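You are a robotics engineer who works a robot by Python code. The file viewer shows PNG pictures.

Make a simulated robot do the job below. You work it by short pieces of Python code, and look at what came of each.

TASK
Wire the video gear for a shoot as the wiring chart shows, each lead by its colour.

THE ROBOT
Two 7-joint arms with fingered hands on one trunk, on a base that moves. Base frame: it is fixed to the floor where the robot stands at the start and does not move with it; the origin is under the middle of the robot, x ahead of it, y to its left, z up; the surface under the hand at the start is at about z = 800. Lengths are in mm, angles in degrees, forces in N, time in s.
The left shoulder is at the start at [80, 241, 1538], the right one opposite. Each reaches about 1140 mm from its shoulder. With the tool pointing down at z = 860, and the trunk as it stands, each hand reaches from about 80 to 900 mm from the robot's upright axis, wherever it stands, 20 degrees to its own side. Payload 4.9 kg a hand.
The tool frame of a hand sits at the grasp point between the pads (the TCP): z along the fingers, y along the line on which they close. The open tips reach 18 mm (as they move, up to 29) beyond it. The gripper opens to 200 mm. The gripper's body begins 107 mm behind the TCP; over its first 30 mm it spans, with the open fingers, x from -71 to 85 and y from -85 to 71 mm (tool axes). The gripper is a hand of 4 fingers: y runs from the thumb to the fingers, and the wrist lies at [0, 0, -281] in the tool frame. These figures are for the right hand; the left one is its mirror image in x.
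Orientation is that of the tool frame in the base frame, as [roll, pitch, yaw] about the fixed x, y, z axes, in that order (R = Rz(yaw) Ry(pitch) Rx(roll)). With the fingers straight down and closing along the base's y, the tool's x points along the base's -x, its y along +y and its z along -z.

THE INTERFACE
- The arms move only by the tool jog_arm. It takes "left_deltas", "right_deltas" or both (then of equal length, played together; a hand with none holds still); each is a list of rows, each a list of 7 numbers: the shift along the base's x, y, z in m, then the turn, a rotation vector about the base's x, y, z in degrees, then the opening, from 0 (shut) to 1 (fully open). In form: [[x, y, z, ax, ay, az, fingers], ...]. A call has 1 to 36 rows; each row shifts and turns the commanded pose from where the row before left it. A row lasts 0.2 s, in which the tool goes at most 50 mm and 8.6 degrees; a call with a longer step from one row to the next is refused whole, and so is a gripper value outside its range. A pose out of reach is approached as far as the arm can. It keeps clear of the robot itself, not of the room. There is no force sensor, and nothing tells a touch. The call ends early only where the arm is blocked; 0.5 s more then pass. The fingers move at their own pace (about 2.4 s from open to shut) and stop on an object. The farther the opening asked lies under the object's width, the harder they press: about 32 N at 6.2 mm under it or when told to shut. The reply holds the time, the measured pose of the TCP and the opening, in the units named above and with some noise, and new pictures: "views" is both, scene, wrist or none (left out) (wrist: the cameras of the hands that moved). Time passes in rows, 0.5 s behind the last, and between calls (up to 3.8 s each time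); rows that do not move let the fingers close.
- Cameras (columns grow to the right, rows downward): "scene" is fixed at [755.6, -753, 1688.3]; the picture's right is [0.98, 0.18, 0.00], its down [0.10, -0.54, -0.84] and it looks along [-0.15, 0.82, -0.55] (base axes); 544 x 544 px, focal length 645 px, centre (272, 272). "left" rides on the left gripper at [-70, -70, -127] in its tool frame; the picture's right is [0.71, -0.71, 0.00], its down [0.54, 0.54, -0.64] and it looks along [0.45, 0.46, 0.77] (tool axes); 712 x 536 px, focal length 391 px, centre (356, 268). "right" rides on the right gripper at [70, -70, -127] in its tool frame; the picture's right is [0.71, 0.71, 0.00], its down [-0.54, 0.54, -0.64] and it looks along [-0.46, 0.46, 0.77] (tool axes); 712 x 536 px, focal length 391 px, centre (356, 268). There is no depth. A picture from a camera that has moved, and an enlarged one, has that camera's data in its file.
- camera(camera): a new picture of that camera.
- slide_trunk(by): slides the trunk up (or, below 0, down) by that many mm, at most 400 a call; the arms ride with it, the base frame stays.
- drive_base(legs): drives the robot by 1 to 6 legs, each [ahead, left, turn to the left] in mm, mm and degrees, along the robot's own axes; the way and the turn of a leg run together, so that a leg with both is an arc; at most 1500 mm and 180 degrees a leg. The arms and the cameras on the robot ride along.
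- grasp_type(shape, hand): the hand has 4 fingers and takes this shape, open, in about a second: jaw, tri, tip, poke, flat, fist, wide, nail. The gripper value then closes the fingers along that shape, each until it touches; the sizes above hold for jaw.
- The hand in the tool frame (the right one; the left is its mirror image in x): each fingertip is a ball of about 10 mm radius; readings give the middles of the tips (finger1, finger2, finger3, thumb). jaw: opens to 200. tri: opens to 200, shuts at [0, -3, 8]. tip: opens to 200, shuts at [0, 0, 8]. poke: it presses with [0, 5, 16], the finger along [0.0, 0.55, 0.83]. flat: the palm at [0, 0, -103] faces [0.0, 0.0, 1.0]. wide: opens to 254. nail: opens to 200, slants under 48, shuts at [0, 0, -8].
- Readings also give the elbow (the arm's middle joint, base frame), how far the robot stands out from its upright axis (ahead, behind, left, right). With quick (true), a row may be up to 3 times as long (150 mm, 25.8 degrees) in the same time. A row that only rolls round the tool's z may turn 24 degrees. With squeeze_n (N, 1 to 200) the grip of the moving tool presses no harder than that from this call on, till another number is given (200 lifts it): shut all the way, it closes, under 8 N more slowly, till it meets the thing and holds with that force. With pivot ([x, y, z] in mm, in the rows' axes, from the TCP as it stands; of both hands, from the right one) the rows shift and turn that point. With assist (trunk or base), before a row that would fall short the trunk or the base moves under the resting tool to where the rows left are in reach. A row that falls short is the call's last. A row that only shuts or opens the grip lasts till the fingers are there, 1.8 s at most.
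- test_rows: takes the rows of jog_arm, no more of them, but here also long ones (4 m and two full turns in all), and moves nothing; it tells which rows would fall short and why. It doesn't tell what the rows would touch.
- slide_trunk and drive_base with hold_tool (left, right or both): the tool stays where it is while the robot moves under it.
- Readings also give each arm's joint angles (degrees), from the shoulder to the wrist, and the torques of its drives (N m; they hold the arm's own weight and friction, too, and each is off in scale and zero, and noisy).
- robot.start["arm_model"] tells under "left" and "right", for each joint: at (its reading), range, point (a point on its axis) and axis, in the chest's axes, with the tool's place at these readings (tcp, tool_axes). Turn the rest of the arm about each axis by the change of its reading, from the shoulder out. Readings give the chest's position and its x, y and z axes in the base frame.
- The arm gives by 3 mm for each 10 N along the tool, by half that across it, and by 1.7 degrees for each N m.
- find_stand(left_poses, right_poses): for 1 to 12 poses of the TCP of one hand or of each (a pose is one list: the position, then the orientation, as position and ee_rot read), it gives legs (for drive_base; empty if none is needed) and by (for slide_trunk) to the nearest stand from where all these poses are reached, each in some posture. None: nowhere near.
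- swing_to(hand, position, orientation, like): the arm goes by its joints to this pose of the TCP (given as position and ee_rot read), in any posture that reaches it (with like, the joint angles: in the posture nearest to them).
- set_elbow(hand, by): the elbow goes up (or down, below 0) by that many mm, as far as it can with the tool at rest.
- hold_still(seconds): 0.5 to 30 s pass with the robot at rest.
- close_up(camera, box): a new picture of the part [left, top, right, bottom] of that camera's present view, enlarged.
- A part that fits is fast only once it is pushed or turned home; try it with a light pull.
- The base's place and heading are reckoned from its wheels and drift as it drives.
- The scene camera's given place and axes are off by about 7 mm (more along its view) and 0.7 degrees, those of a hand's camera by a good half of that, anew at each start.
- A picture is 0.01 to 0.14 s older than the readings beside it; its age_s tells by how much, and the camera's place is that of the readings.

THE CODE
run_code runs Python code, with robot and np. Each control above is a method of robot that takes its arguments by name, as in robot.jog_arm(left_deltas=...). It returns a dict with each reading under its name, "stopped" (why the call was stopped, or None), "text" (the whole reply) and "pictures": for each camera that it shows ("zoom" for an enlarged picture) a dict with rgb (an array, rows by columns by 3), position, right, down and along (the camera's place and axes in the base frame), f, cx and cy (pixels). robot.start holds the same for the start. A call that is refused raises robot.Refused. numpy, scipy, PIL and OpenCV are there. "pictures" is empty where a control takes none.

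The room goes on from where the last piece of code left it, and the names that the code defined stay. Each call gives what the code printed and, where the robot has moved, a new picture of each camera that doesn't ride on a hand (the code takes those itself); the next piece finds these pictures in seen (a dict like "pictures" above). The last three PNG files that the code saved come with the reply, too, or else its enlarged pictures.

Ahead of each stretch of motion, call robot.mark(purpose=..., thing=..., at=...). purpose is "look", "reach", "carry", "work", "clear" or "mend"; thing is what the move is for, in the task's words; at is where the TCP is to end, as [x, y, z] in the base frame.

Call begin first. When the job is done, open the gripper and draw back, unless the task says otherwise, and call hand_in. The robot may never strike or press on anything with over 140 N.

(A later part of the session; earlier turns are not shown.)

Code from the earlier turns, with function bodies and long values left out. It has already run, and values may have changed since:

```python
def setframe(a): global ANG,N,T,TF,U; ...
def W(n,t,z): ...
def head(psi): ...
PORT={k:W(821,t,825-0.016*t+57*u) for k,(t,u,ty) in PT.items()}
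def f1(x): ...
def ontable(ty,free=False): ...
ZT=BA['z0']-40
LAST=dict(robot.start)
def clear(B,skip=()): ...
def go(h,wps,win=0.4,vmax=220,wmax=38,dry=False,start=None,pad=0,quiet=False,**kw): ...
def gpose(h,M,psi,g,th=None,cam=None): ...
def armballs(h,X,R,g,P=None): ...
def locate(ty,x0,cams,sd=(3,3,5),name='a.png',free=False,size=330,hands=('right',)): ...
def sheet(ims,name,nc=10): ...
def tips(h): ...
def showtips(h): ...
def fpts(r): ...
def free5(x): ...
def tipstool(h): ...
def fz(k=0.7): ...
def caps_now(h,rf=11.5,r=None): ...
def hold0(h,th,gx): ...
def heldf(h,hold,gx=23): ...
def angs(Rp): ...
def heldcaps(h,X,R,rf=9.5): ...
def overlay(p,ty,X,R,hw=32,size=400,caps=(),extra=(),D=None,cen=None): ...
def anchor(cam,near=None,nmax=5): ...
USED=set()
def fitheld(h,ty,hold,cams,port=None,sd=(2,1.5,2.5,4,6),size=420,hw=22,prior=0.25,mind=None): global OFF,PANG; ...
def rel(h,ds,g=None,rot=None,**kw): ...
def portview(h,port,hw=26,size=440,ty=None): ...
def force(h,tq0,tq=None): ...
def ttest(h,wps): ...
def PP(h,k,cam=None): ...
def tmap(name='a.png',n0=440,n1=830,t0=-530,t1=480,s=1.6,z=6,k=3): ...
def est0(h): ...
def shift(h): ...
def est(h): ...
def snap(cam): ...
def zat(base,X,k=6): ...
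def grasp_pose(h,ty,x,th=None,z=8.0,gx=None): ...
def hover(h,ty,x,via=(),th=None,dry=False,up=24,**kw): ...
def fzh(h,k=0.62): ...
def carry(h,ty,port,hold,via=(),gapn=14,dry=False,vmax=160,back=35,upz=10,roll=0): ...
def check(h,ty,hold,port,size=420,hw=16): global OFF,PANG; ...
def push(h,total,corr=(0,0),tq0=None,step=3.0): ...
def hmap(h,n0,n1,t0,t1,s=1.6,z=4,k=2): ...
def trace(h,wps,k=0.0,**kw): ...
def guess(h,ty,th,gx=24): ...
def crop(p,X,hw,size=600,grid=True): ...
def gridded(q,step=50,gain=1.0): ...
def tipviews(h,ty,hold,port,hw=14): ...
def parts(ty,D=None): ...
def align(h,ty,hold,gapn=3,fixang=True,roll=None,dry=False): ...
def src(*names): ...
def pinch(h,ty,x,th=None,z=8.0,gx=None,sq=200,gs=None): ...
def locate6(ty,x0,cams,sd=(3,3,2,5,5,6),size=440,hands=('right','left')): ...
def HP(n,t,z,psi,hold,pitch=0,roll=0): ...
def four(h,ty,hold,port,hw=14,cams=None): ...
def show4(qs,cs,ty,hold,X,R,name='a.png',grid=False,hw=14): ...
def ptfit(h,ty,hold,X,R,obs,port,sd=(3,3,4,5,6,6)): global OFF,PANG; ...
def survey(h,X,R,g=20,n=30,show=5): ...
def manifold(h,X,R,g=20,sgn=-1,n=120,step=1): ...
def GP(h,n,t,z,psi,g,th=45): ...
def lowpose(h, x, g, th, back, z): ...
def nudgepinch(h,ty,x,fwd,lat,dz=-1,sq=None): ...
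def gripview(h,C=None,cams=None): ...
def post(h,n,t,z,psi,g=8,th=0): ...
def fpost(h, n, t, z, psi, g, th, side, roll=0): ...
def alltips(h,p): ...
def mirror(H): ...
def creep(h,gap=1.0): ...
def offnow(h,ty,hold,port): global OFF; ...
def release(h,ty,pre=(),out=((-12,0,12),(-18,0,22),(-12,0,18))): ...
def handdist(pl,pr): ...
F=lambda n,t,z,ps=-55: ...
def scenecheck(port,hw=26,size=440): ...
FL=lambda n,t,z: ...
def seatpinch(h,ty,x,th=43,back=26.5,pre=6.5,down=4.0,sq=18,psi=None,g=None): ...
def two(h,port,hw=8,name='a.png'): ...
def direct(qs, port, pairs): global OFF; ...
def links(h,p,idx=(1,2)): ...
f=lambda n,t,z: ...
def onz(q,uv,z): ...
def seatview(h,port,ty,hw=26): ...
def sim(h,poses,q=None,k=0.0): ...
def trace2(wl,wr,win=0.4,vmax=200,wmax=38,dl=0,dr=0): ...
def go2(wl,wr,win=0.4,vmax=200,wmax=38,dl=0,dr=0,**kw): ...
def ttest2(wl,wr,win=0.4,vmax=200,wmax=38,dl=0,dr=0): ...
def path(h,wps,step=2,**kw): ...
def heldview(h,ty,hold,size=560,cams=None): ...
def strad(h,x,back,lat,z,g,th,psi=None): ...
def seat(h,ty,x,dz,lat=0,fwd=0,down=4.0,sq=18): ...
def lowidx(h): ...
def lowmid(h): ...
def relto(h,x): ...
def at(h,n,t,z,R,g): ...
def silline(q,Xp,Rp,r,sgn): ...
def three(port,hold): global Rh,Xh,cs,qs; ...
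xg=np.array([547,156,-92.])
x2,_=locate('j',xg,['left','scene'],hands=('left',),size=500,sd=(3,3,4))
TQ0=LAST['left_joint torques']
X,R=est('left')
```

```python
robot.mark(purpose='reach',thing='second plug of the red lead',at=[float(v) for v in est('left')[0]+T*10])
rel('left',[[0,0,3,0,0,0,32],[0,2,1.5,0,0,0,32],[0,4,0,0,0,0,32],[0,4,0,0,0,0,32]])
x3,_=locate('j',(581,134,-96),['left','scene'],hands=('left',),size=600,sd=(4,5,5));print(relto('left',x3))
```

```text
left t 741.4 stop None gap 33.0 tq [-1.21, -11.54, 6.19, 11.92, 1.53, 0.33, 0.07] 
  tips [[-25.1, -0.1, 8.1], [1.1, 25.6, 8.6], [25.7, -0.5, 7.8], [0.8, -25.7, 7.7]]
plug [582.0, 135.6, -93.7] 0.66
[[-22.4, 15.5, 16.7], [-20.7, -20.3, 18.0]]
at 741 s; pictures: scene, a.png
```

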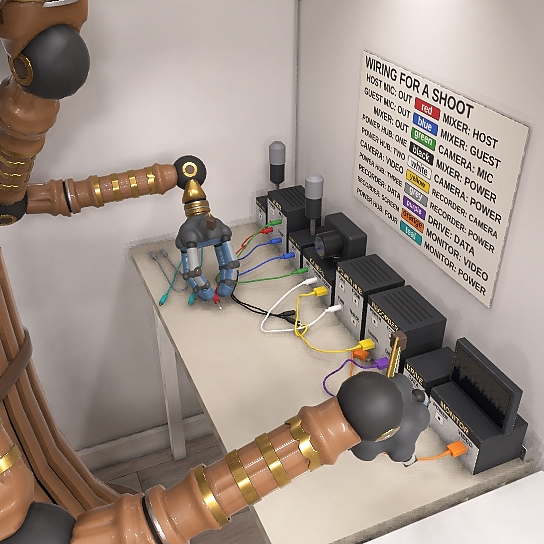

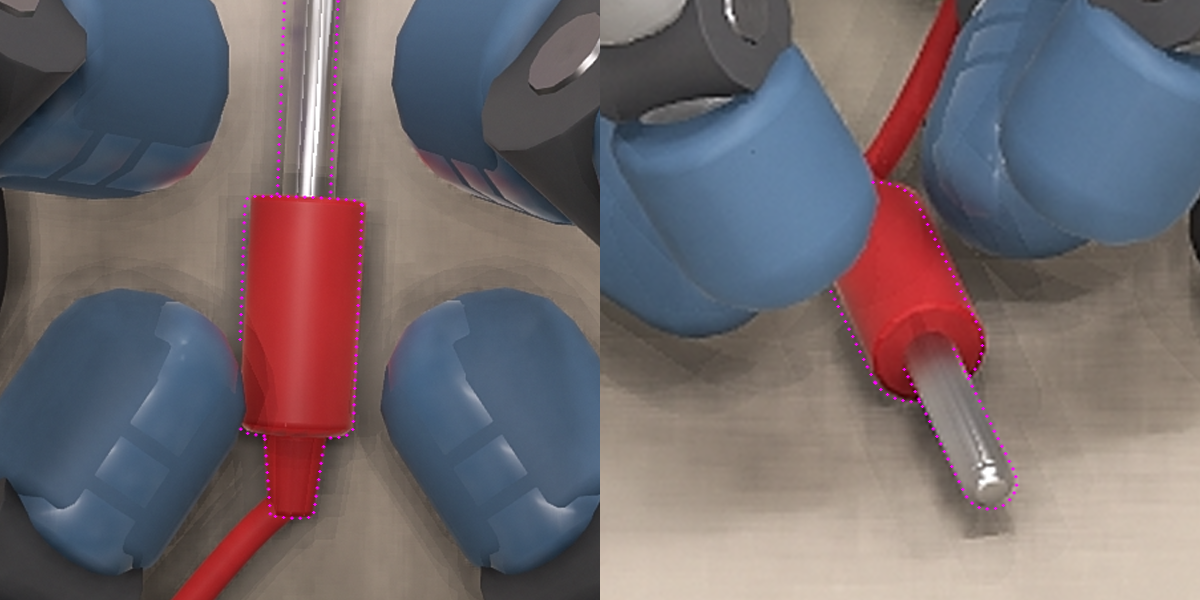

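```python
x3=np.array([581.7,135.6,-94.3])
ims=seatpinch('left','j',x3,th=41,back=25.5)
sheet(ims,'a.png',nc=2);print(LAST['left_joint angles'],f1(np.array(LAST['left_elbow'])@TF))
```

```text
down [[-24.6, 17.0, 11.3], [-24.9, -17.7, 11.6]] [-1.6, -12.36, 4.29, 10.21, 0.95, 0.15, 0.13]
left t 743.3 stop None gap 18.3 tq [-0.66, -12.88, 5.58, 11.88, 1.73, 0.31, 0.13] 
  tips [[-8.4, -0.3, 1.8], [-4.9, 13.6, 6.0], [13.0, -4.0, 4.6], [-0.3, -10.8, 4.1]]
  shut [[-18.4, 12.3, 11.9], [-19.7, -12.8, 12.9]]
[-23.4, -40.8, 61.4, 114.2, 76.1, -91.6, 45.4] [183.3, 343.7, 1059.6]
at 745 s; pictures: scene, a.png
```

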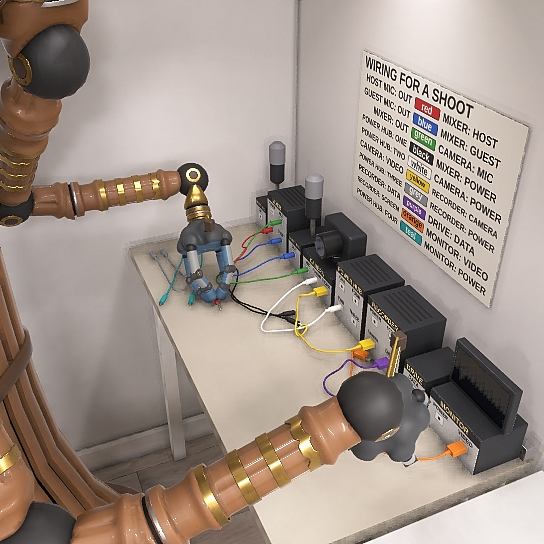

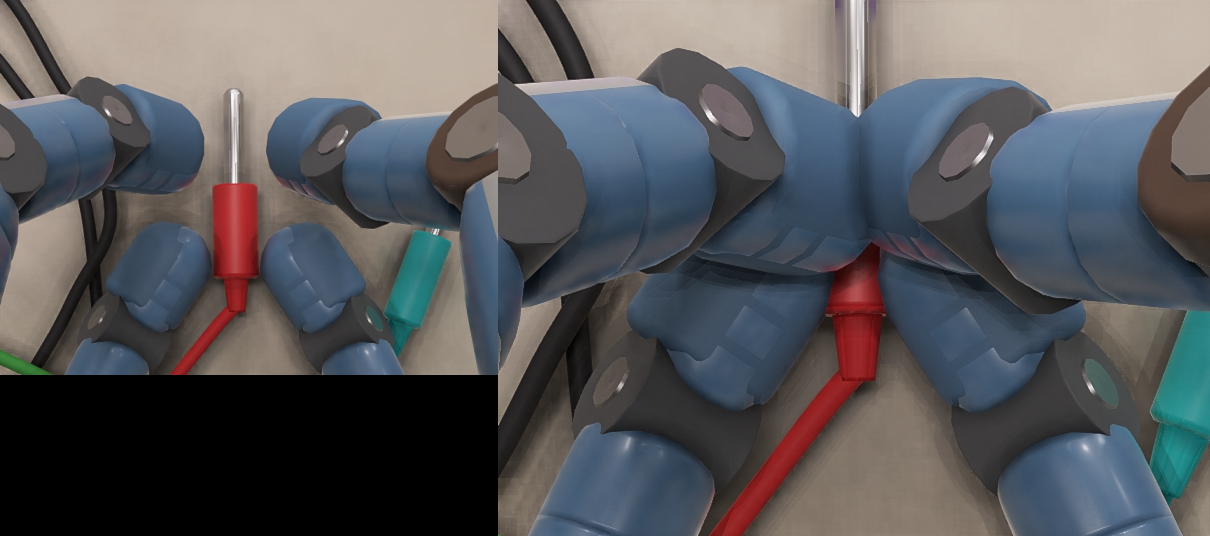

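```python
X,R=est('left');Xp,Rp=ontable('j',False)(list(x3));Xp=Xp+1.5*head(x3[2])+U*1.0;Hj3=(R.T@(Xp-X),R.T@Rp)
tg=(814.6-30-14,PORT['host']@T)
for ro in (20,26):
    car=[HP(590,138,45,-92,Hj3)+(9,60),HP(640,175,75,-45,Hj3,0,6)+(9,130),HP(675,270,88,-8,Hj3,0,14)+(9,130),HP(700,385,82,0,Hj3,0,ro)+(9,130),HP(740,tg[1]-2,54,0,Hj3,0,ro)+(9,90),HP(tg[0],tg[1],40,0,Hj3,0,ro)+(9,50)]
    print(ro,clear(armballs('left',*HP(814.6,tg[1],40,0,Hj3,0,ro),22),('table','row','mixer')),clear(armballs('left',*HP(800,tg[1],45,0,Hj3,0,ro),32),('table','row')))
path('left',car,step=3)
```

```text
20 (20, 'finger', 'lwall') (12, 'finger', 'mixer')
26 (24, 'finger', 'lwall') (12, 'finger', 'mixer')
[-24. -40.  62. 114.  76. -92.  46.] 0 elb [ 183.  342. 1054.] wr [ 598.  337. 1032.] (88, 'elbow', 'lwall')
[-24. -41.  64. 116.  77. -93.  49.] 0 elb [ 183.  345. 1056.] wr [ 598.  340. 1055.] (85, 'elbow', 'lwall')
[-15. -40.  62. 122.  74. -88.  58.] 0 elb [ 146.  321. 1054.] wr [ 559.  344. 1079.] (101, 'forearm', 'lwall')
[ -1. -40.  53. 129.  65. -77.  72.] 0 elb [  93.  270. 1051.] wr [ 502.  323. 1092.] (121, 'wrist', 'lwall')
[ 12. -40.  44. 136.  50. -68.  88.] 0 elb [  62.  217. 1047.] wr [ 466.  289. 1102.] (155, 'wrist', 'lwall')
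[ 22. -37.  34. 139.  28. -64. 105.] 0 elb [  66.  161. 1030.] wr [ 463.  254. 1105.] (139, 'finger', 'mixer')
[ 24. -32.  35. 135.  16. -62. 108.] 0 elb [  93.  147. 1012.] wr [ 481.  268. 1095.] (115, 'finger', 'lwall')
[ 23. -27.  39. 129.  12. -60. 105.] 0 elb [131. 146. 995.] wr [ 508.  299. 1075.] (60, 'finger', 'lwall')
[ 21. -21.  44. 122.  14. -59. 100.] 0 elb [174. 147. 980.] wr [ 540.  328. 1054.] (31, 'finger', 'lwall')
[ 20. -18.  45. 118.  12. -58.  99.] 0 elb [201. 144. 973.] wr [ 564.  331. 1043.] (29, 'finger', 'lwall')
['every row is in reach'] 28
at 748 s; pictures: scene
```

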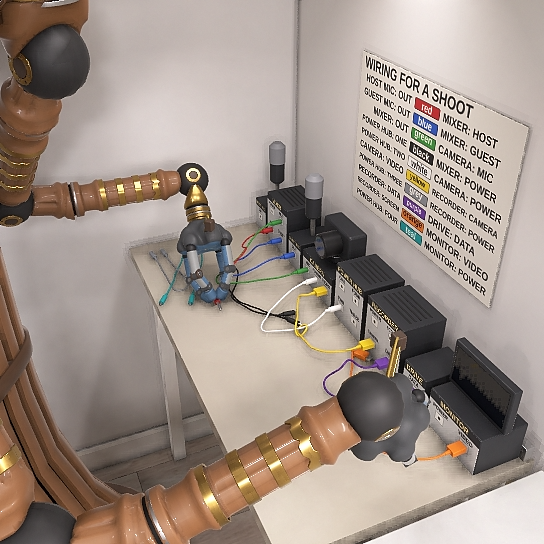

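```python
robot.mark(purpose='carry',thing='red lead plug to the host mic socket',at=[float(v) for v in car[-1][0]])
go('left',car)
qs,cs,Xh,Rh=four('left','j',Hj3,'host',hw=20);show4(qs,cs,'j',Hj3,Xh,Rh,grid=True);sheet([snap('left')['rgb']],'b.png')
```

```text
left t 754.7 stop None gap 18.0 q [  3. -25.  54. 118.  11. -56. 111.] elb [174. 204. 994.] tq [0.09, -3.51, 2.98, 15.05, -0.09, 1.85, 0.21]
  err [2.4, -2.7, -0.9] [ 0.2 -0.   0.1]
at 761 s; pictures: scene, a.png, b.png
```

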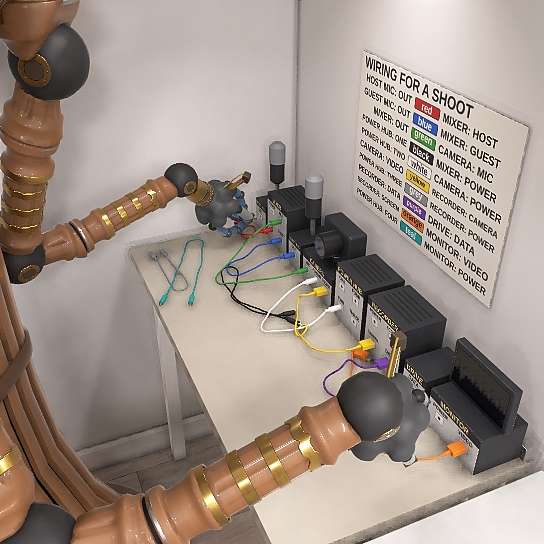

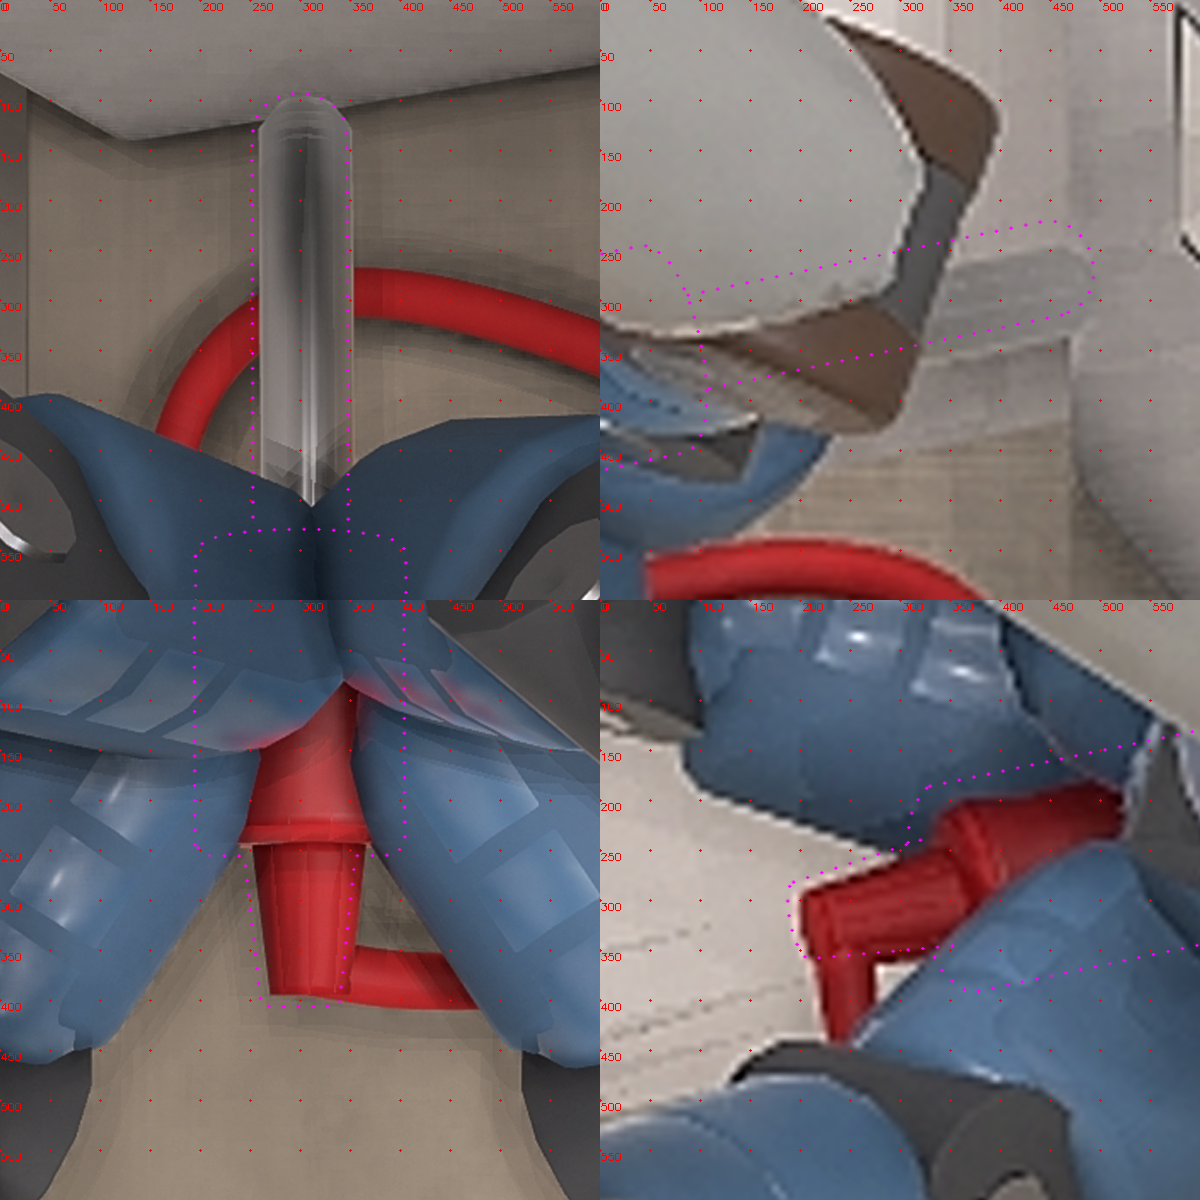

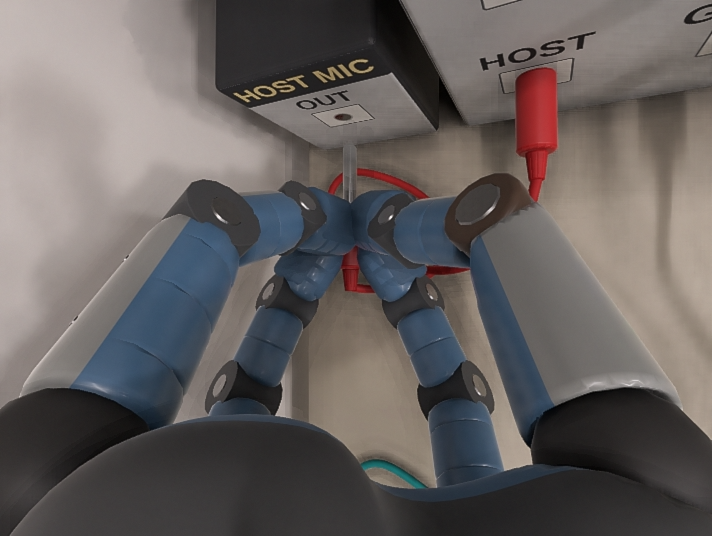

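```python
Hj3=ptfit('left','j',Hj3,Xh,Rh,[(qs[0],(30,0,0),(305,96),4),(qs[0],[(0,0,0),(30,0,0)],(307,440),3),(qs[1],(30,0,0),(505,283),10),(qs[1],[(0,0,0),(30,0,0)],(400,303),3),(qs[2],(-37.1,0,0),(310,393),5),(qs[3],(-37.1,0,0),(215,325),6)],'host')
align('left','j',Hj3,3)
offnow('left','j',Hj3,'host')
q2=two('left','host',hw=10)
```

```text
x [0.4, -0.5, -0.9, -0.1, -1.1, 0.0] res [0.7, 1.5, -0.4, -1.4, -0.0, 0.8, -0.6, -1.6, 1.1, 0.3] sd [0.3, 0.2, 0.6, 0.4, 0.8, 6.0] 
tip-port [-11.7, -2.0, -3.0] [0.6, -1.0, 26.2]
  off [-4.1  1.1  0. ] [0.1, 0.0, 26.2] 1 q [1.5, -24.9, 55.1, 117.6, 11.6, -54.5, 110.8]
at 767 s; pictures: scene, a.png
```

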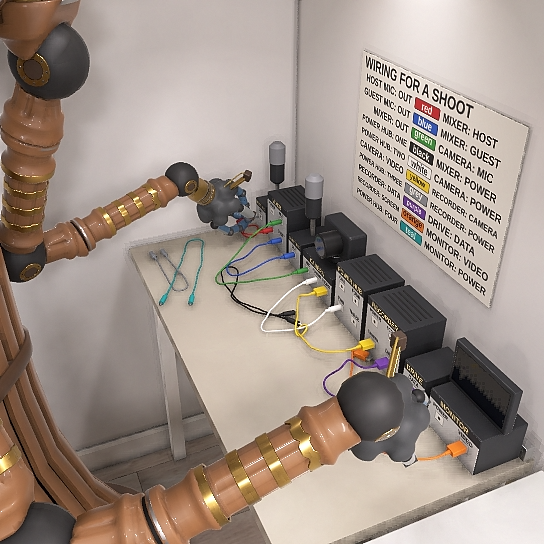

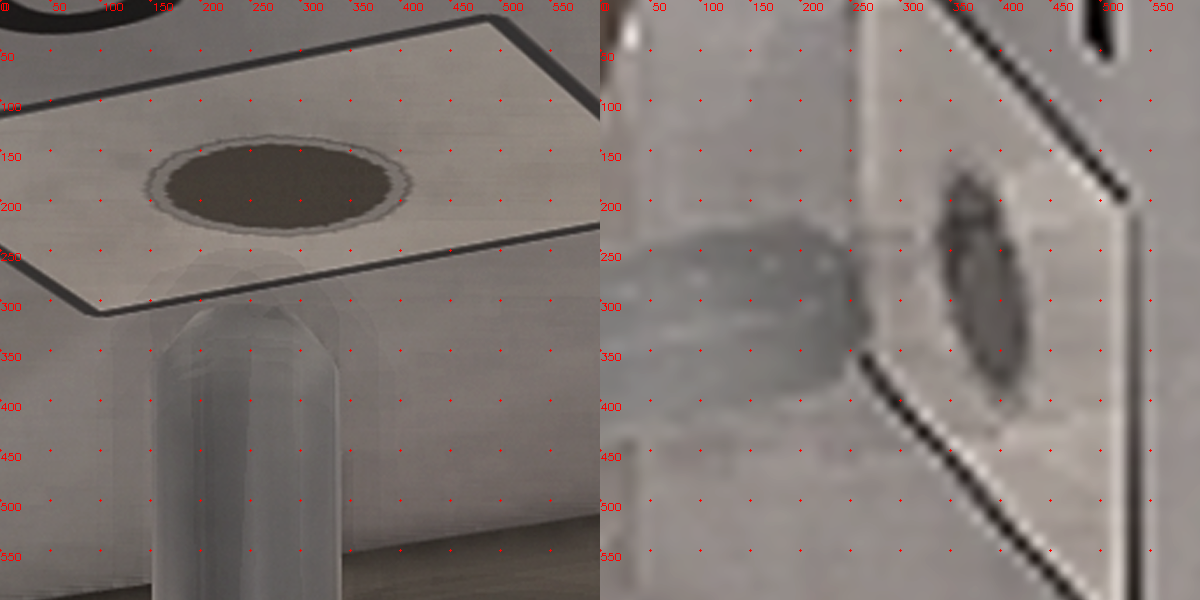

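```python
o=direct(q2,'host',[((279,186),(247,316)),((383,281),(252,300))])
robot.mark(purpose='work',thing='push the red plug into the host mic socket',at=[float(v) for v in est('left')[0]+N*35])
TQ0=LAST['left_joint torques'];X0=est('left')[0]
push('left',-o[0]+30+5.5,corr=(-o[1],-o[2]),step=4)
print(f1((est('left')[0]-X0)@TF));showtips('left')
seatview('left','host','j')
```

```text
tip-hole [-4.   1.5 -0.5] res [-0.2, 2.3, 2.3, -0.8] sd/3px [0.1 0.2 0.2]
left t 772.7 stop None gap 18.0 tq [-4.51, 4.98, 0.28, 18.09, 0.85, 4.77, 0.25] 
  tips [[-7.9, 0.8, 2.0], [-3.7, 13.8, 6.2], [13.0, -4.0, 4.6], [0.1, -9.6, 3.6]]
  force [15.7, 1.0, -0.4]
[35.3, -1.6, 0.1]
  tips [[-7.9, 0.8, 2.0], [-3.7, 13.8, 6.2], [13.0, -4.0, 4.6], [0.1, -9.6, 3.6]] 
  in table frame [[801.6, 427.2, 56.9], [795.3, 437.8, 49.6], [794.7, 415.1, 40.4], [803.8, 415.5, 51.2]]
at 773 s; pictures: scene, a.png
```

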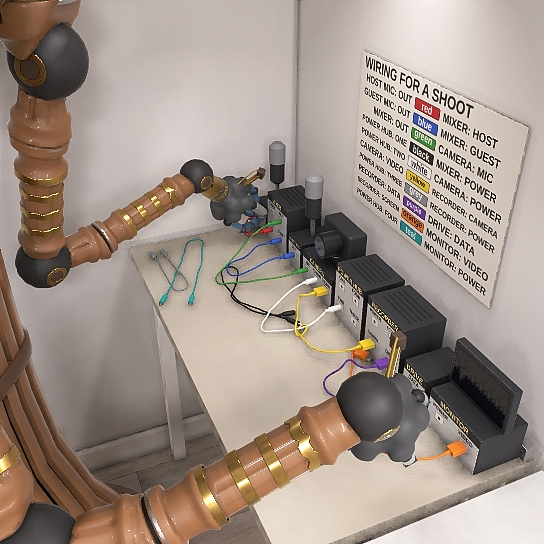

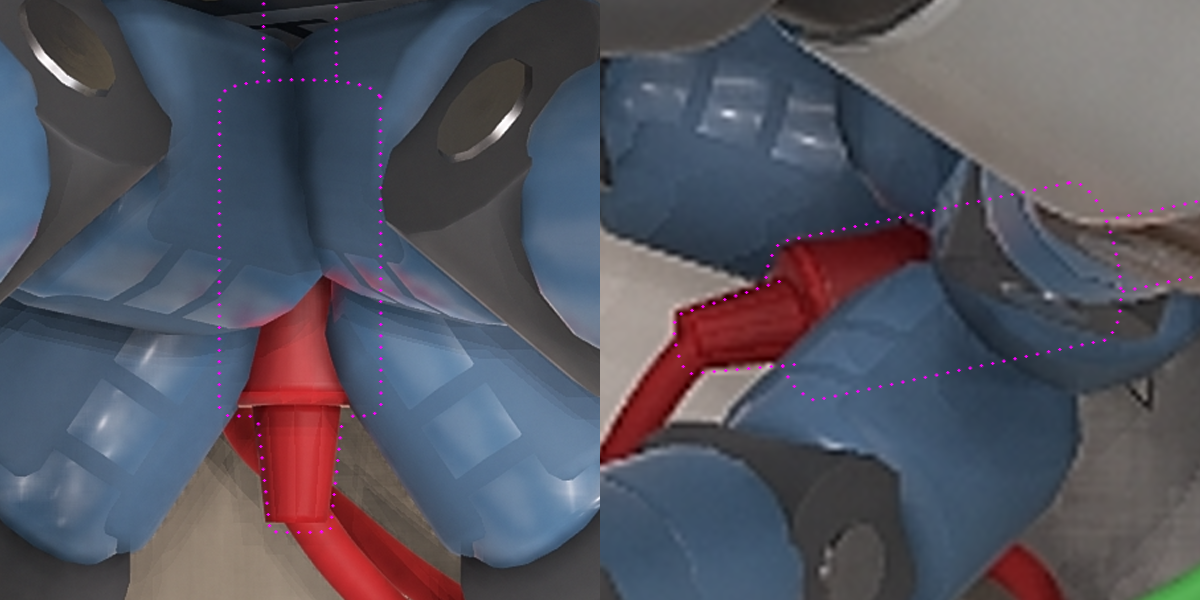

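```python
robot.mark(purpose='clear',thing='red plug in the host mic socket',at=[float(v) for v in est('left')[0]+TF@np.array([-70,-45,65])])
release('left','j',pre=[(-3.5,0,0)],out=((-10,-5,13),(-16,-12,24),(-16,-16,20),(-10,-12,8)))
USED.add('host') if isinstance(USED,set) else USED.append('host')
sheet(portview('left','host',size=450)+portview('left','mix_host',size=450),'a.png',nc=4)
tmap('b.png',440,830,-200,480,2)
```

```text
left t 775.2 stop None gap 30.1 tq [-0.92, -3.61, 3.59, 14.17, -0.15, 1.71, 0.11] 
  tips [[-24.3, -0.1, 7.7], [-0.1, 24.9, 7.7], [24.8, 0.5, 9.1], [0.3, -25.5, 8.2]]
at 775 s; pictures: scene, a.png, b.png
```

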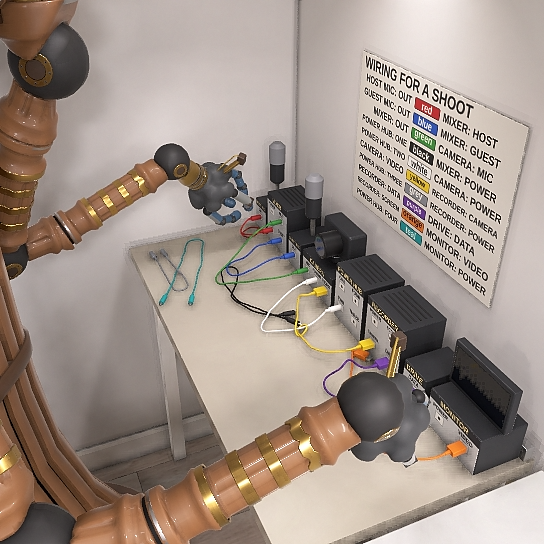

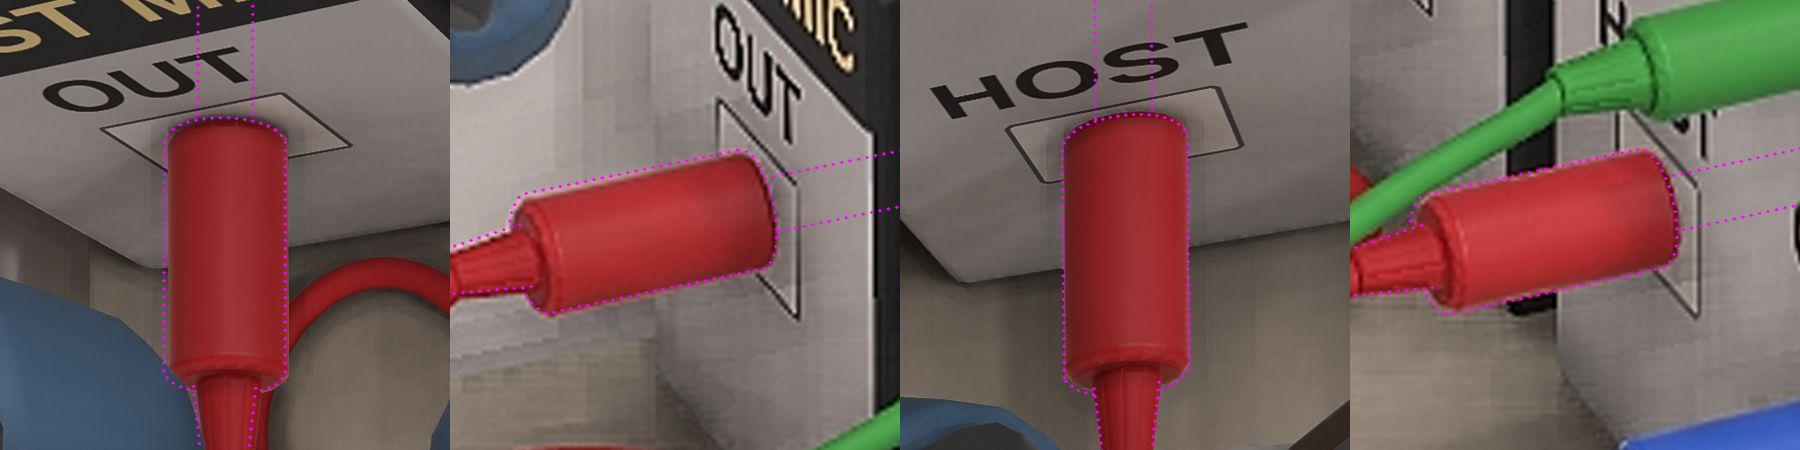

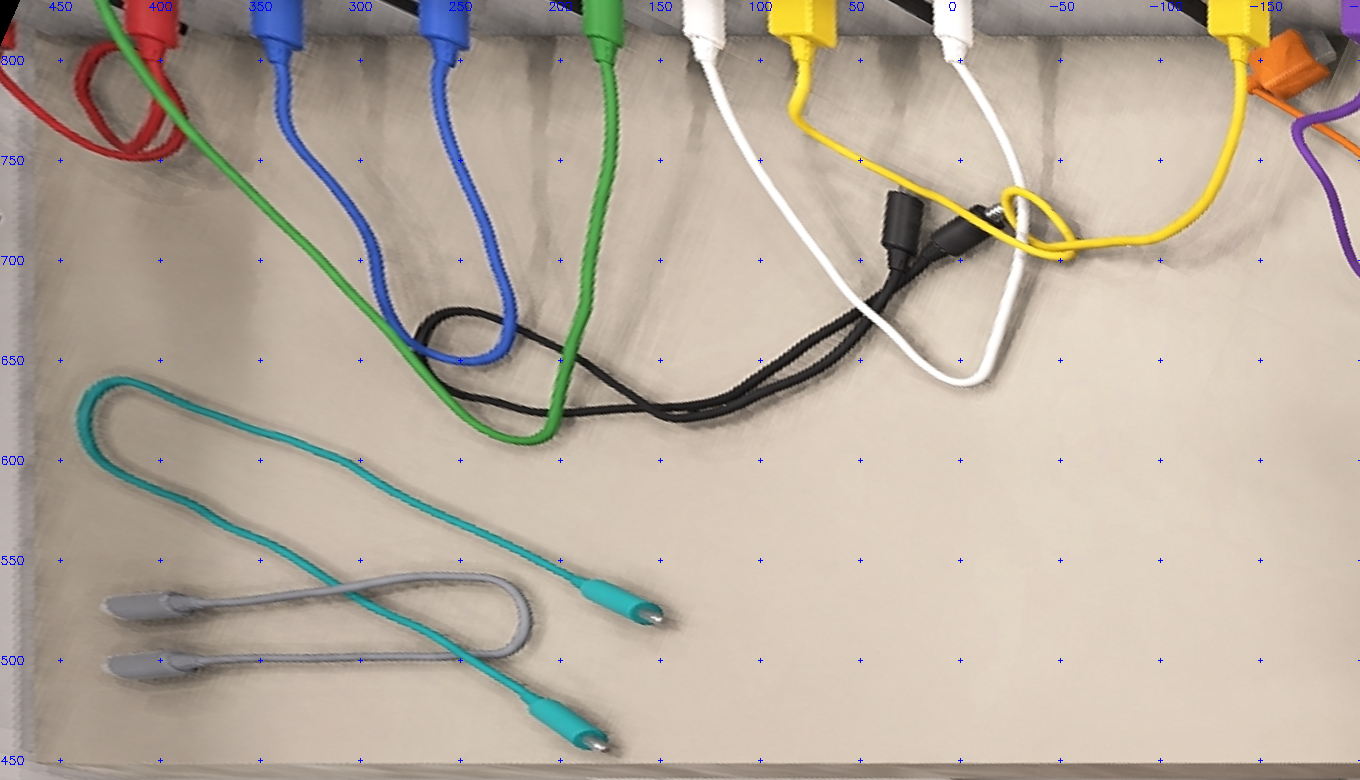

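```python
xA,im1=locate('b',(527,416,92),['scene'],hands=('left',),size=450,name=None,sd=(3,6,6))
xB_,im2=locate('b',(498,416,92),['scene'],hands=('left',),size=450,name=None,sd=(3,6,6));sheet(im1+im2,'a.png')
for th in (42,34):
    p=lowpose('left',xA,29,th,26,9);print('left T',th);manifold('left',p[0],p[1],29,-1,n=70)
p=lowpose('right',xA,29,42,26,9);print('right');manifold('right',p[0],p[1],29,-1,n=50)
print(LAST['left_joint angles'],f1(np.array(LAST['left_elbow'])@TF));showtips('left')
```

```text
plug [526.3, 418.1, 94.6] 0.56
plug [496.6, 417.3, 95.6] 0.55
left T 42
   (9, [-15, 62, 138, 126, -34, -33, 130], [568, -179, 1171], (60, 'finger', 'lwall'))
   (6, [-5, 70, 141, 126, -20, -28, 107], [632, -146, 1223], (60, 'finger', 'lwall'))
   (3, [2, 75, 144, 126, -5, -25, 86], [672, -110, 1262], (60, 'finger', 'lwall'))
   (9, [69, -23, -6, 126, -40, -83, -163], [187, 6, 981], (60, 'finger', 'lwall'))
   (17, [44, -24, 11, 126, -36, -90, -155], [156, 72, 983], (60, 'finger', 'lwall'))
   (7, [-27, -49, 43, 126, -6, -108, -109], [166, 377, 1090], (53, 'elbow', 'lwall'))
   (7, [-32, -53, 43, 126, -1, -108, -102], [187, 410, 1114], (20, 'elbow', 'lwall'))
   (3, [-45, -63, 41, 126, 11, -107, -85], [252, 472, 1178], (-42, 'elbow', 'lwall'))
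   (3, [-46, -63, 41, 126, 11, -107, -85], [254, 473, 1179], (-43, 'elbow', 'lwall'))
left T 34
   (14, [-15, 56, 133, 128, -37, -49, 134], [554, -161, 1138], (57, 'finger', 'lwall'))
   (13, [-11, 60, 134, 128, -35, -46, 127], [585, -153, 1163], (57, 'finger', 'lwall'))
   (12, [-8, 63, 135, 128, -33, -43, 122], [607, -144, 1182], (57, 'finger', 'lwall'))
   (8, [4, 73, 139, 128, -23, -36, 100], [675, -96, 1250], (57, 'finger', 'lwall'))
   (6, [7, 76, 141, 128, -19, -35, 94], [689, -80, 1268], (57, 'finger', 'lwall'))
   (5, [9, 77, 142, 128, -16, -34, 89], [698, -68, 1279], (57, 'finger', 'lwall'))
   (4, [12, 80, 143, 128, -12, -33, 82], [711, -47, 1297], (57, 'finger', 'lwall'))
   (3, [72, -21, -4, 128, -30, -89, -169], [206, 14, 975], (57, 'finger', 'lwall'))
   (9, [52, -21, 11, 128, -27, -92, -163], [179, 59, 976], (57, 'finger', 'lwall'))
   (13, [41, -22, 18, 128, -25, -94, -159], [166, 85, 979], (57, 'finger', 'lwall'))
   (15, [35, -23, 23, 128, -24, -95, -157], [158, 102, 982], (57, 'finger', 'lwall'))
   (11, [-24, -50, 47, 128, 3, -104, -112], [149, 379, 1099], (51, 'elbow', 'lwall'))
   (12, [-28, -53, 47, 128, 6, -103, -107], [161, 403, 1117], (27, 'elbow', 'lwall'))
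   (7, [-34, -59, 46, 128, 11, -102, -99], [186, 440, 1151], (-10, 'elbow', 'lwall'))
   (4, [-38, -62, 45, 128, 15, -101, -93], [207, 462, 1176], (-32, 'elbow', 'lwall'))
   (1, [-41, -65, 44, 128, 17, -100, -89], [224, 477, 1194], (-47, 'elbow', 'lwall'))
right
   (45, [-56, 53, -69, 47, 77, -43, 92], [353, -139, 1149], (60, 'finger', 'lwall'))
   (45, [-58, 50, -61, 47, 71, -46, 91], [340, -136, 1135], (60, 'finger', 'lwall'))
   (24, [-83, 41, 9, 47, 30, -63, 74], [246, -71, 1097], (60, 'finger', 'lwall'))
   (0, [-65, 81, -145, 47, -164, -19, 46], [390, -64, 1304], (60, 'finger', 'lwall'))
   (14, [83, -46, -133, 47, 9, -67, 61], [208, -19, 1118], (60, 'finger', 'lwall'))
   (16, [79, -50, -118, 47, -1, -67, 55], [199, 4, 1137], (60, 'finger', 'lwall'))
   (13, [77, -53, -108, 47, -8, -67, 51], [195, 18, 1153], (60, 'finger', 'lwall'))
   (2, [76, -64, -82, 47, -29, -63, 39], [201, 51, 1206], (60, 'finger', 'lwall'))
   (2, [76, -64, -81, 47, -29, -63, 39], [201, 52, 1208], (60, 'finger', 'lwall'))
   (0, [76, -66, -77, 47, -33, -62, 37], [205, 55, 1217], (60, 'finger', 'lwall'))
   (10, [-97, 78, 134, 47, -59, -52, 25], [248, 61, 1285], (60, 'finger', 'lwall'))
   (7, [-100, 75, 126, 47, -52, -55, 28], [234, 63, 1269], (60, 'finger', 'lwall'))
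[5.9, -28.9, 48.8, 131.6, 8.8, -63.7, 116.5] [144.1, 207.9, 1004.3]
  tips [[-24.3, -0.1, 7.7], [-0.1, 24.9, 7.7], [24.8, 0.5, 9.1], [0.3, -25.5, 8.2]] 
  in table frame [[747.4, 387.8, 135.1], [721.6, 398.7, 114.4], [722.2, 368.0, 97.9], [748.0, 356.1, 119.5]]
at 775 s; pictures: scene, a.png
```

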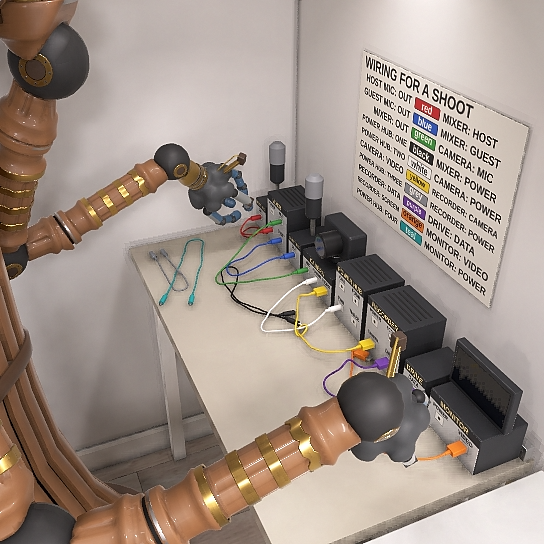

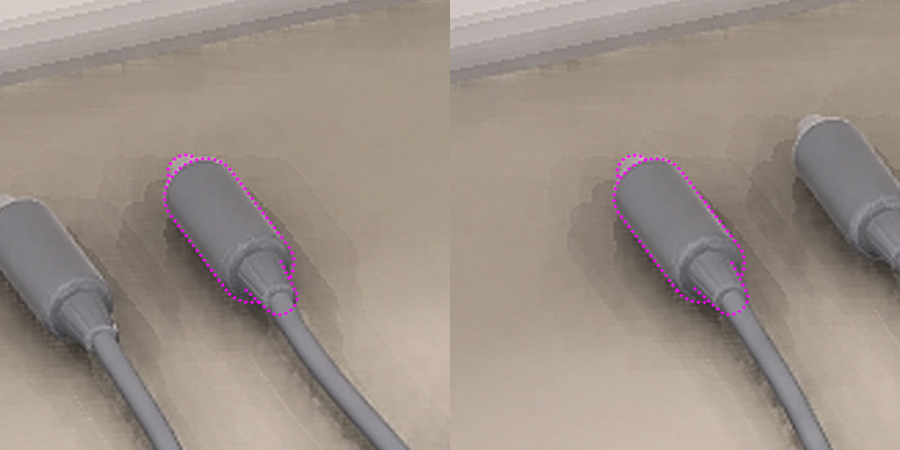

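```python
sheet([hmap('right',520,830,-520,-120,3)],'b.png')
C=W(795,-165,ZT+6);sheet([zat(snap('scene'),C,6)['rgb'],snap('right')['rgb']],'a.png',nc=2);showtips('right');print(LAST['right_joint angles'])
```

```text
tips [[24.3, 0.5, 8.1], [-0.4, 24.5, 7.6], [-24.5, 1.0, 8.9], [0.8, -23.2, 8.4]] 
  in table frame [[696.1, -448.6, 135.0], [677.3, -466.6, 112.4], [654.0, -442.4, 111.2], [672.8, -424.8, 135.0]]
[41.2, 32.0, -65.4, 97.5, 60.5, -79.3, 90.3]
at 775 s; pictures: b.png, a.png
```

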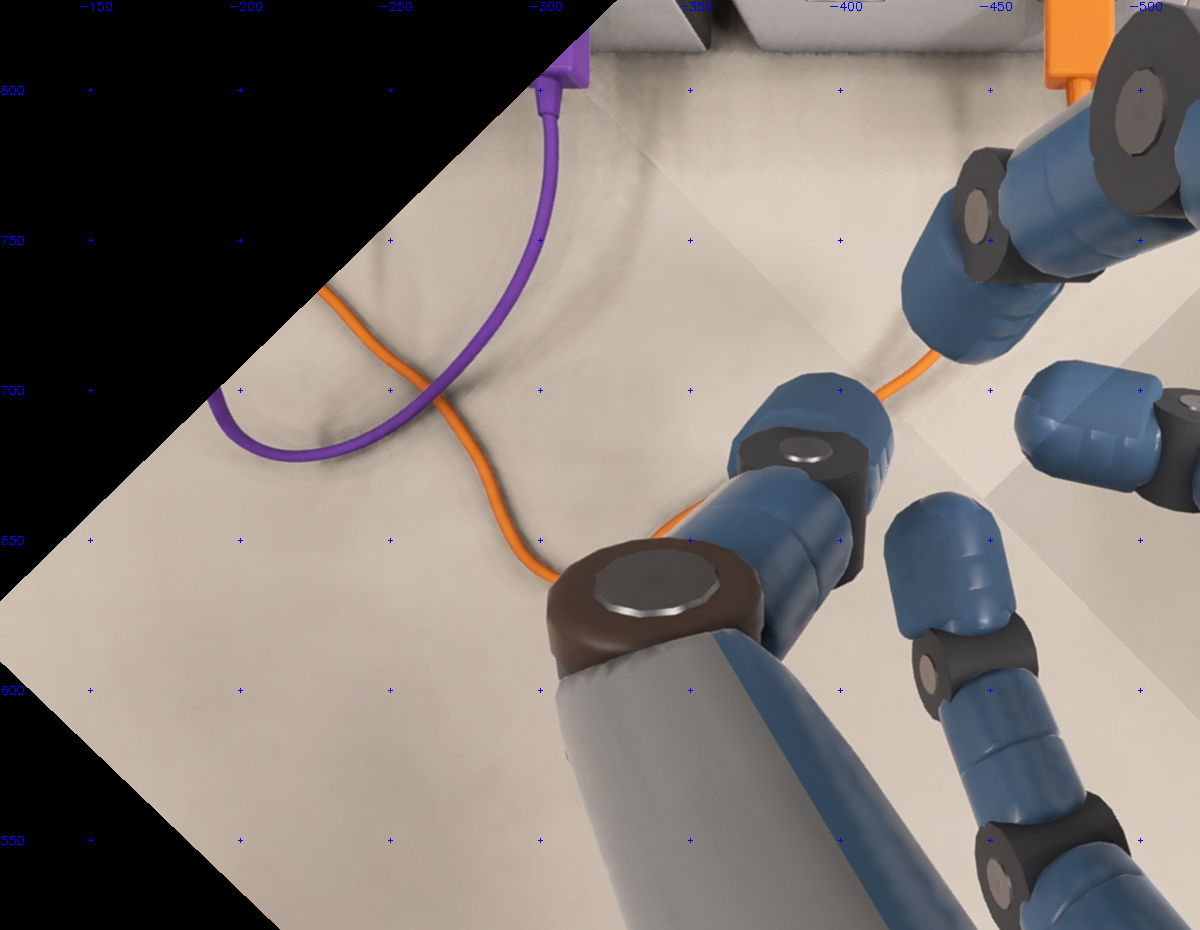

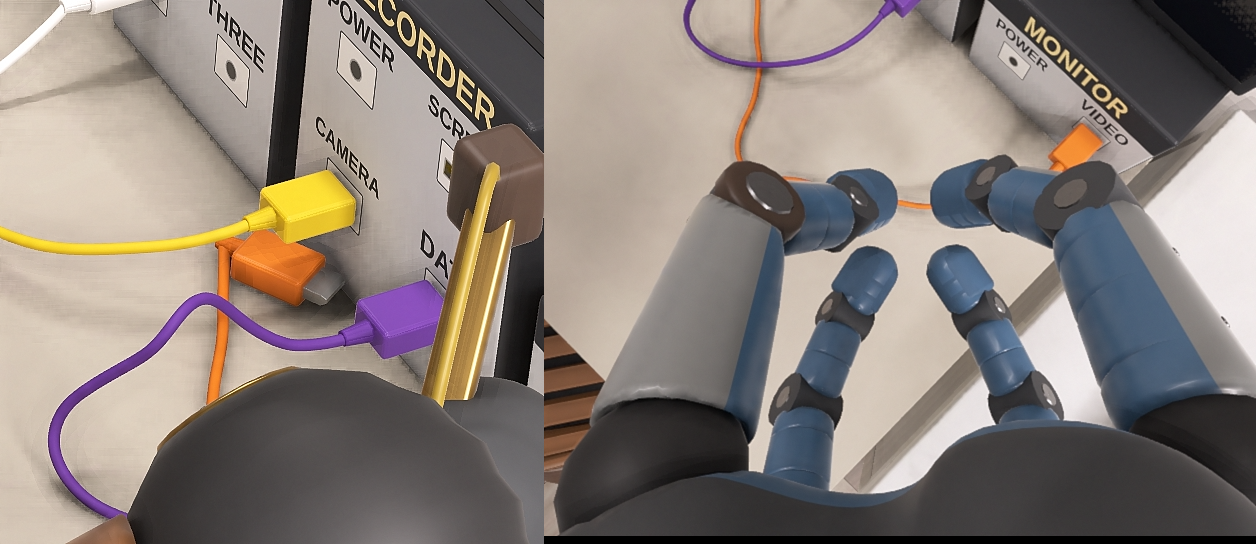

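```python
f=lambda n,t,z,ps=58:fpost('right',n,t,z,ps,26,34,1,22)
print(alltips('right',f(676,-300,10)));
def links(h,p,idx=(1,2)):
    s=1 if h=='right' else -1;ds=[[s,0,0],[0,1,0],[-s,0,0],[0,-1,0]]
    return [[np.round((p[0]+p[1]@(np.array(ds[i],float)*a+[0,0,z]))@TF-[0,0,ZT]).astype(int).tolist() for a,z in fpts(p[2]/2+10)] for i in idx]
print(links('right',f(676,-300,10)))
arc=[(676,-300),(645,-288),(598,-315),(562,-368),(543,-420),(538,-462)]
print([round(np.hypot(n-777,t+476)) for n,t in arc])
wps=[f(672,-330,70)+(140,),f(676,-300,35)+(90,)]+[f(n,t,10.3)+(60,) for n,t in arc]
path('right',wps,step=4)
```

```text
[[709.8, -279.8, 33.7], [706.9, -307.4, 16.8], [676.0, -300.0, 10.0], [678.9, -272.3, 26.9]]
[[[707, -307, 17], [710, -331, 32], [712, -361, 55], [691, -389, 109]], [[676, -300, 10], [657, -318, 20], [633, -342, 38], [617, -371, 93]]]
[203, 230, 241, 241, 241, 239]
[ 40.  33. -65.  96.  61. -79.  90.] 0 elb [ 137. -546. 1041.] wr [ 539. -582. 1139.] (101, 'finger', 'cabinet')
[ 33.  36. -70.  94.  60. -78.  78.] 0 elb [ 172. -548. 1054.] wr [ 579. -509. 1127.] (107, 'finger', 'row')
[ 26.  37. -74.  90.  58. -74.  71.] 0 elb [ 205. -531. 1058.] wr [ 606. -434. 1093.] (91, 'finger', 'rec/hub')
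[ 28.  34. -76.  89.  56. -72.  69.] 0 elb [ 190. -518. 1043.] wr [ 593. -421. 1061.] (102, 'finger', 'row')
[ 36.  30. -80.  96.  53. -75.  68.] 0 elb [ 146. -512. 1024.] wr [ 551. -429. 1061.] (144, 'finger', 'row')
[ 46.  27. -84. 100.  53. -79.  65.] 0 elb [ 108. -510. 1013.] wr [ 517. -460. 1061.] (131, 'palm', 'cabinet')
[ 54.  27. -87. 102.  55. -81.  61.] 0 elb [  81. -515. 1011.] wr [ 492. -499. 1061.] (101, 'finger', 'cabinet')
[ 58.  28. -87. 101.  57. -82.  56.] 0 elb [  64. -526. 1015.] wr [ 476. -543. 1061.] (61, 'finger', 'cabinet')
[ 60.  30. -85.  99.  60. -83.  53.] 0 elb [  59. -542. 1024.] wr [ 470. -586. 1061.] (30, 'finger', 'cabinet')
['every row is in reach'] 33
at 775 s; pictures: scene
```

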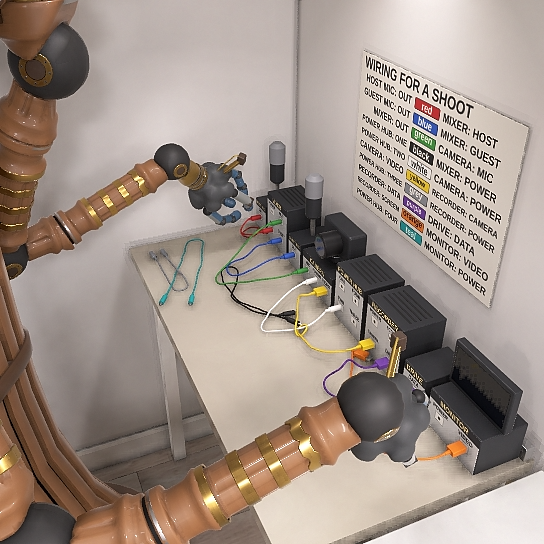

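```python
robot.mark(purpose='reach',thing='loop of the orange lead',at=[float(v) for v in wps[2][0]])
go('right',wps[:2]+[f(676,-300,10.3)+(45,)],win=0.3,quiet=True);showtips('right');im0=hmap('right',580,780,-400,-200,3)
robot.mark(purpose='work',thing='draw the orange plug out from under the other leads',at=[float(v) for v in wps[-1][0]])
TQ0=LAST['right_joint torques']
go('right',wps[3:6],win=0.3,quiet=True);print(force('right',TQ0))
sheet([im0,hmap('right',520,830,-480,-150,2.4)],'b.png',nc=2)
```

```text
tips [[23.0, -0.1, 7.6], [0.0, 22.6, 7.9], [-20.6, 0.0, 8.0], [0.2, -21.9, 7.9]] 
  in table frame [[708.6, -276.7, 32.7], [705.7, -304.0, 15.7], [676.8, -295.9, 10.0], [678.6, -270.1, 25.5]]
[-1.1, 3.3, -0.7]
at 781 s; pictures: scene, b.png
```

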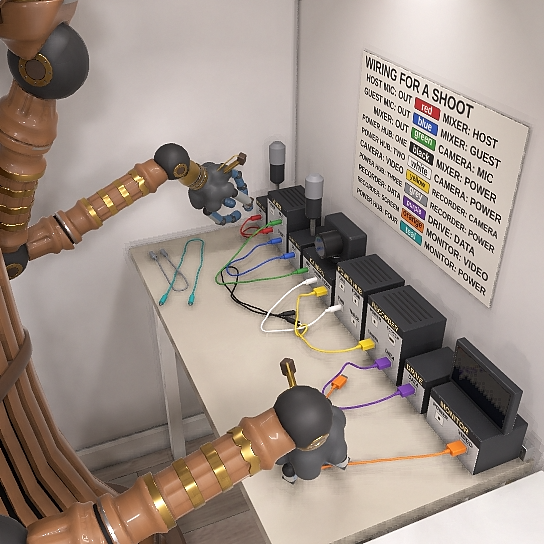

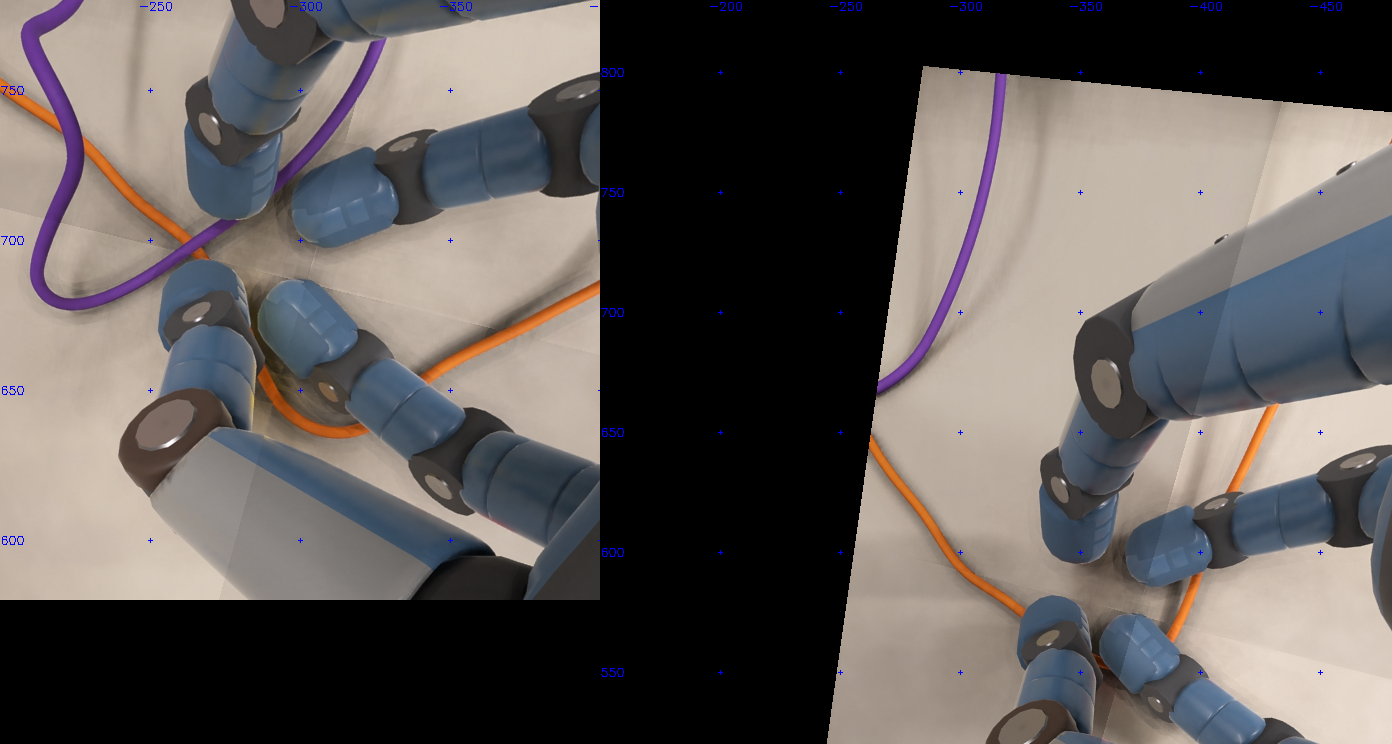

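```python
b=snap('scene');sheet([zat(b,W(700,-235,ZT+6),6)['rgb'],zat(b,W(690,-445,ZT+20),3.2)['rgb'],scenecheck('mon_video',size=544)],'a.png',nc=3);showtips('right')
```

```text
tips [[23.0, -0.1, 7.6], [0.0, 22.6, 7.9], [-21.8, 0.5, 8.5], [-0.1, -23.1, 7.8]] 
  in table frame [[596.4, -348.3, 34.8], [593.3, -375.5, 17.6], [564.1, -367.9, 10.7], [565.5, -340.7, 27.7]]
at 781 s; pictures: a.png
```

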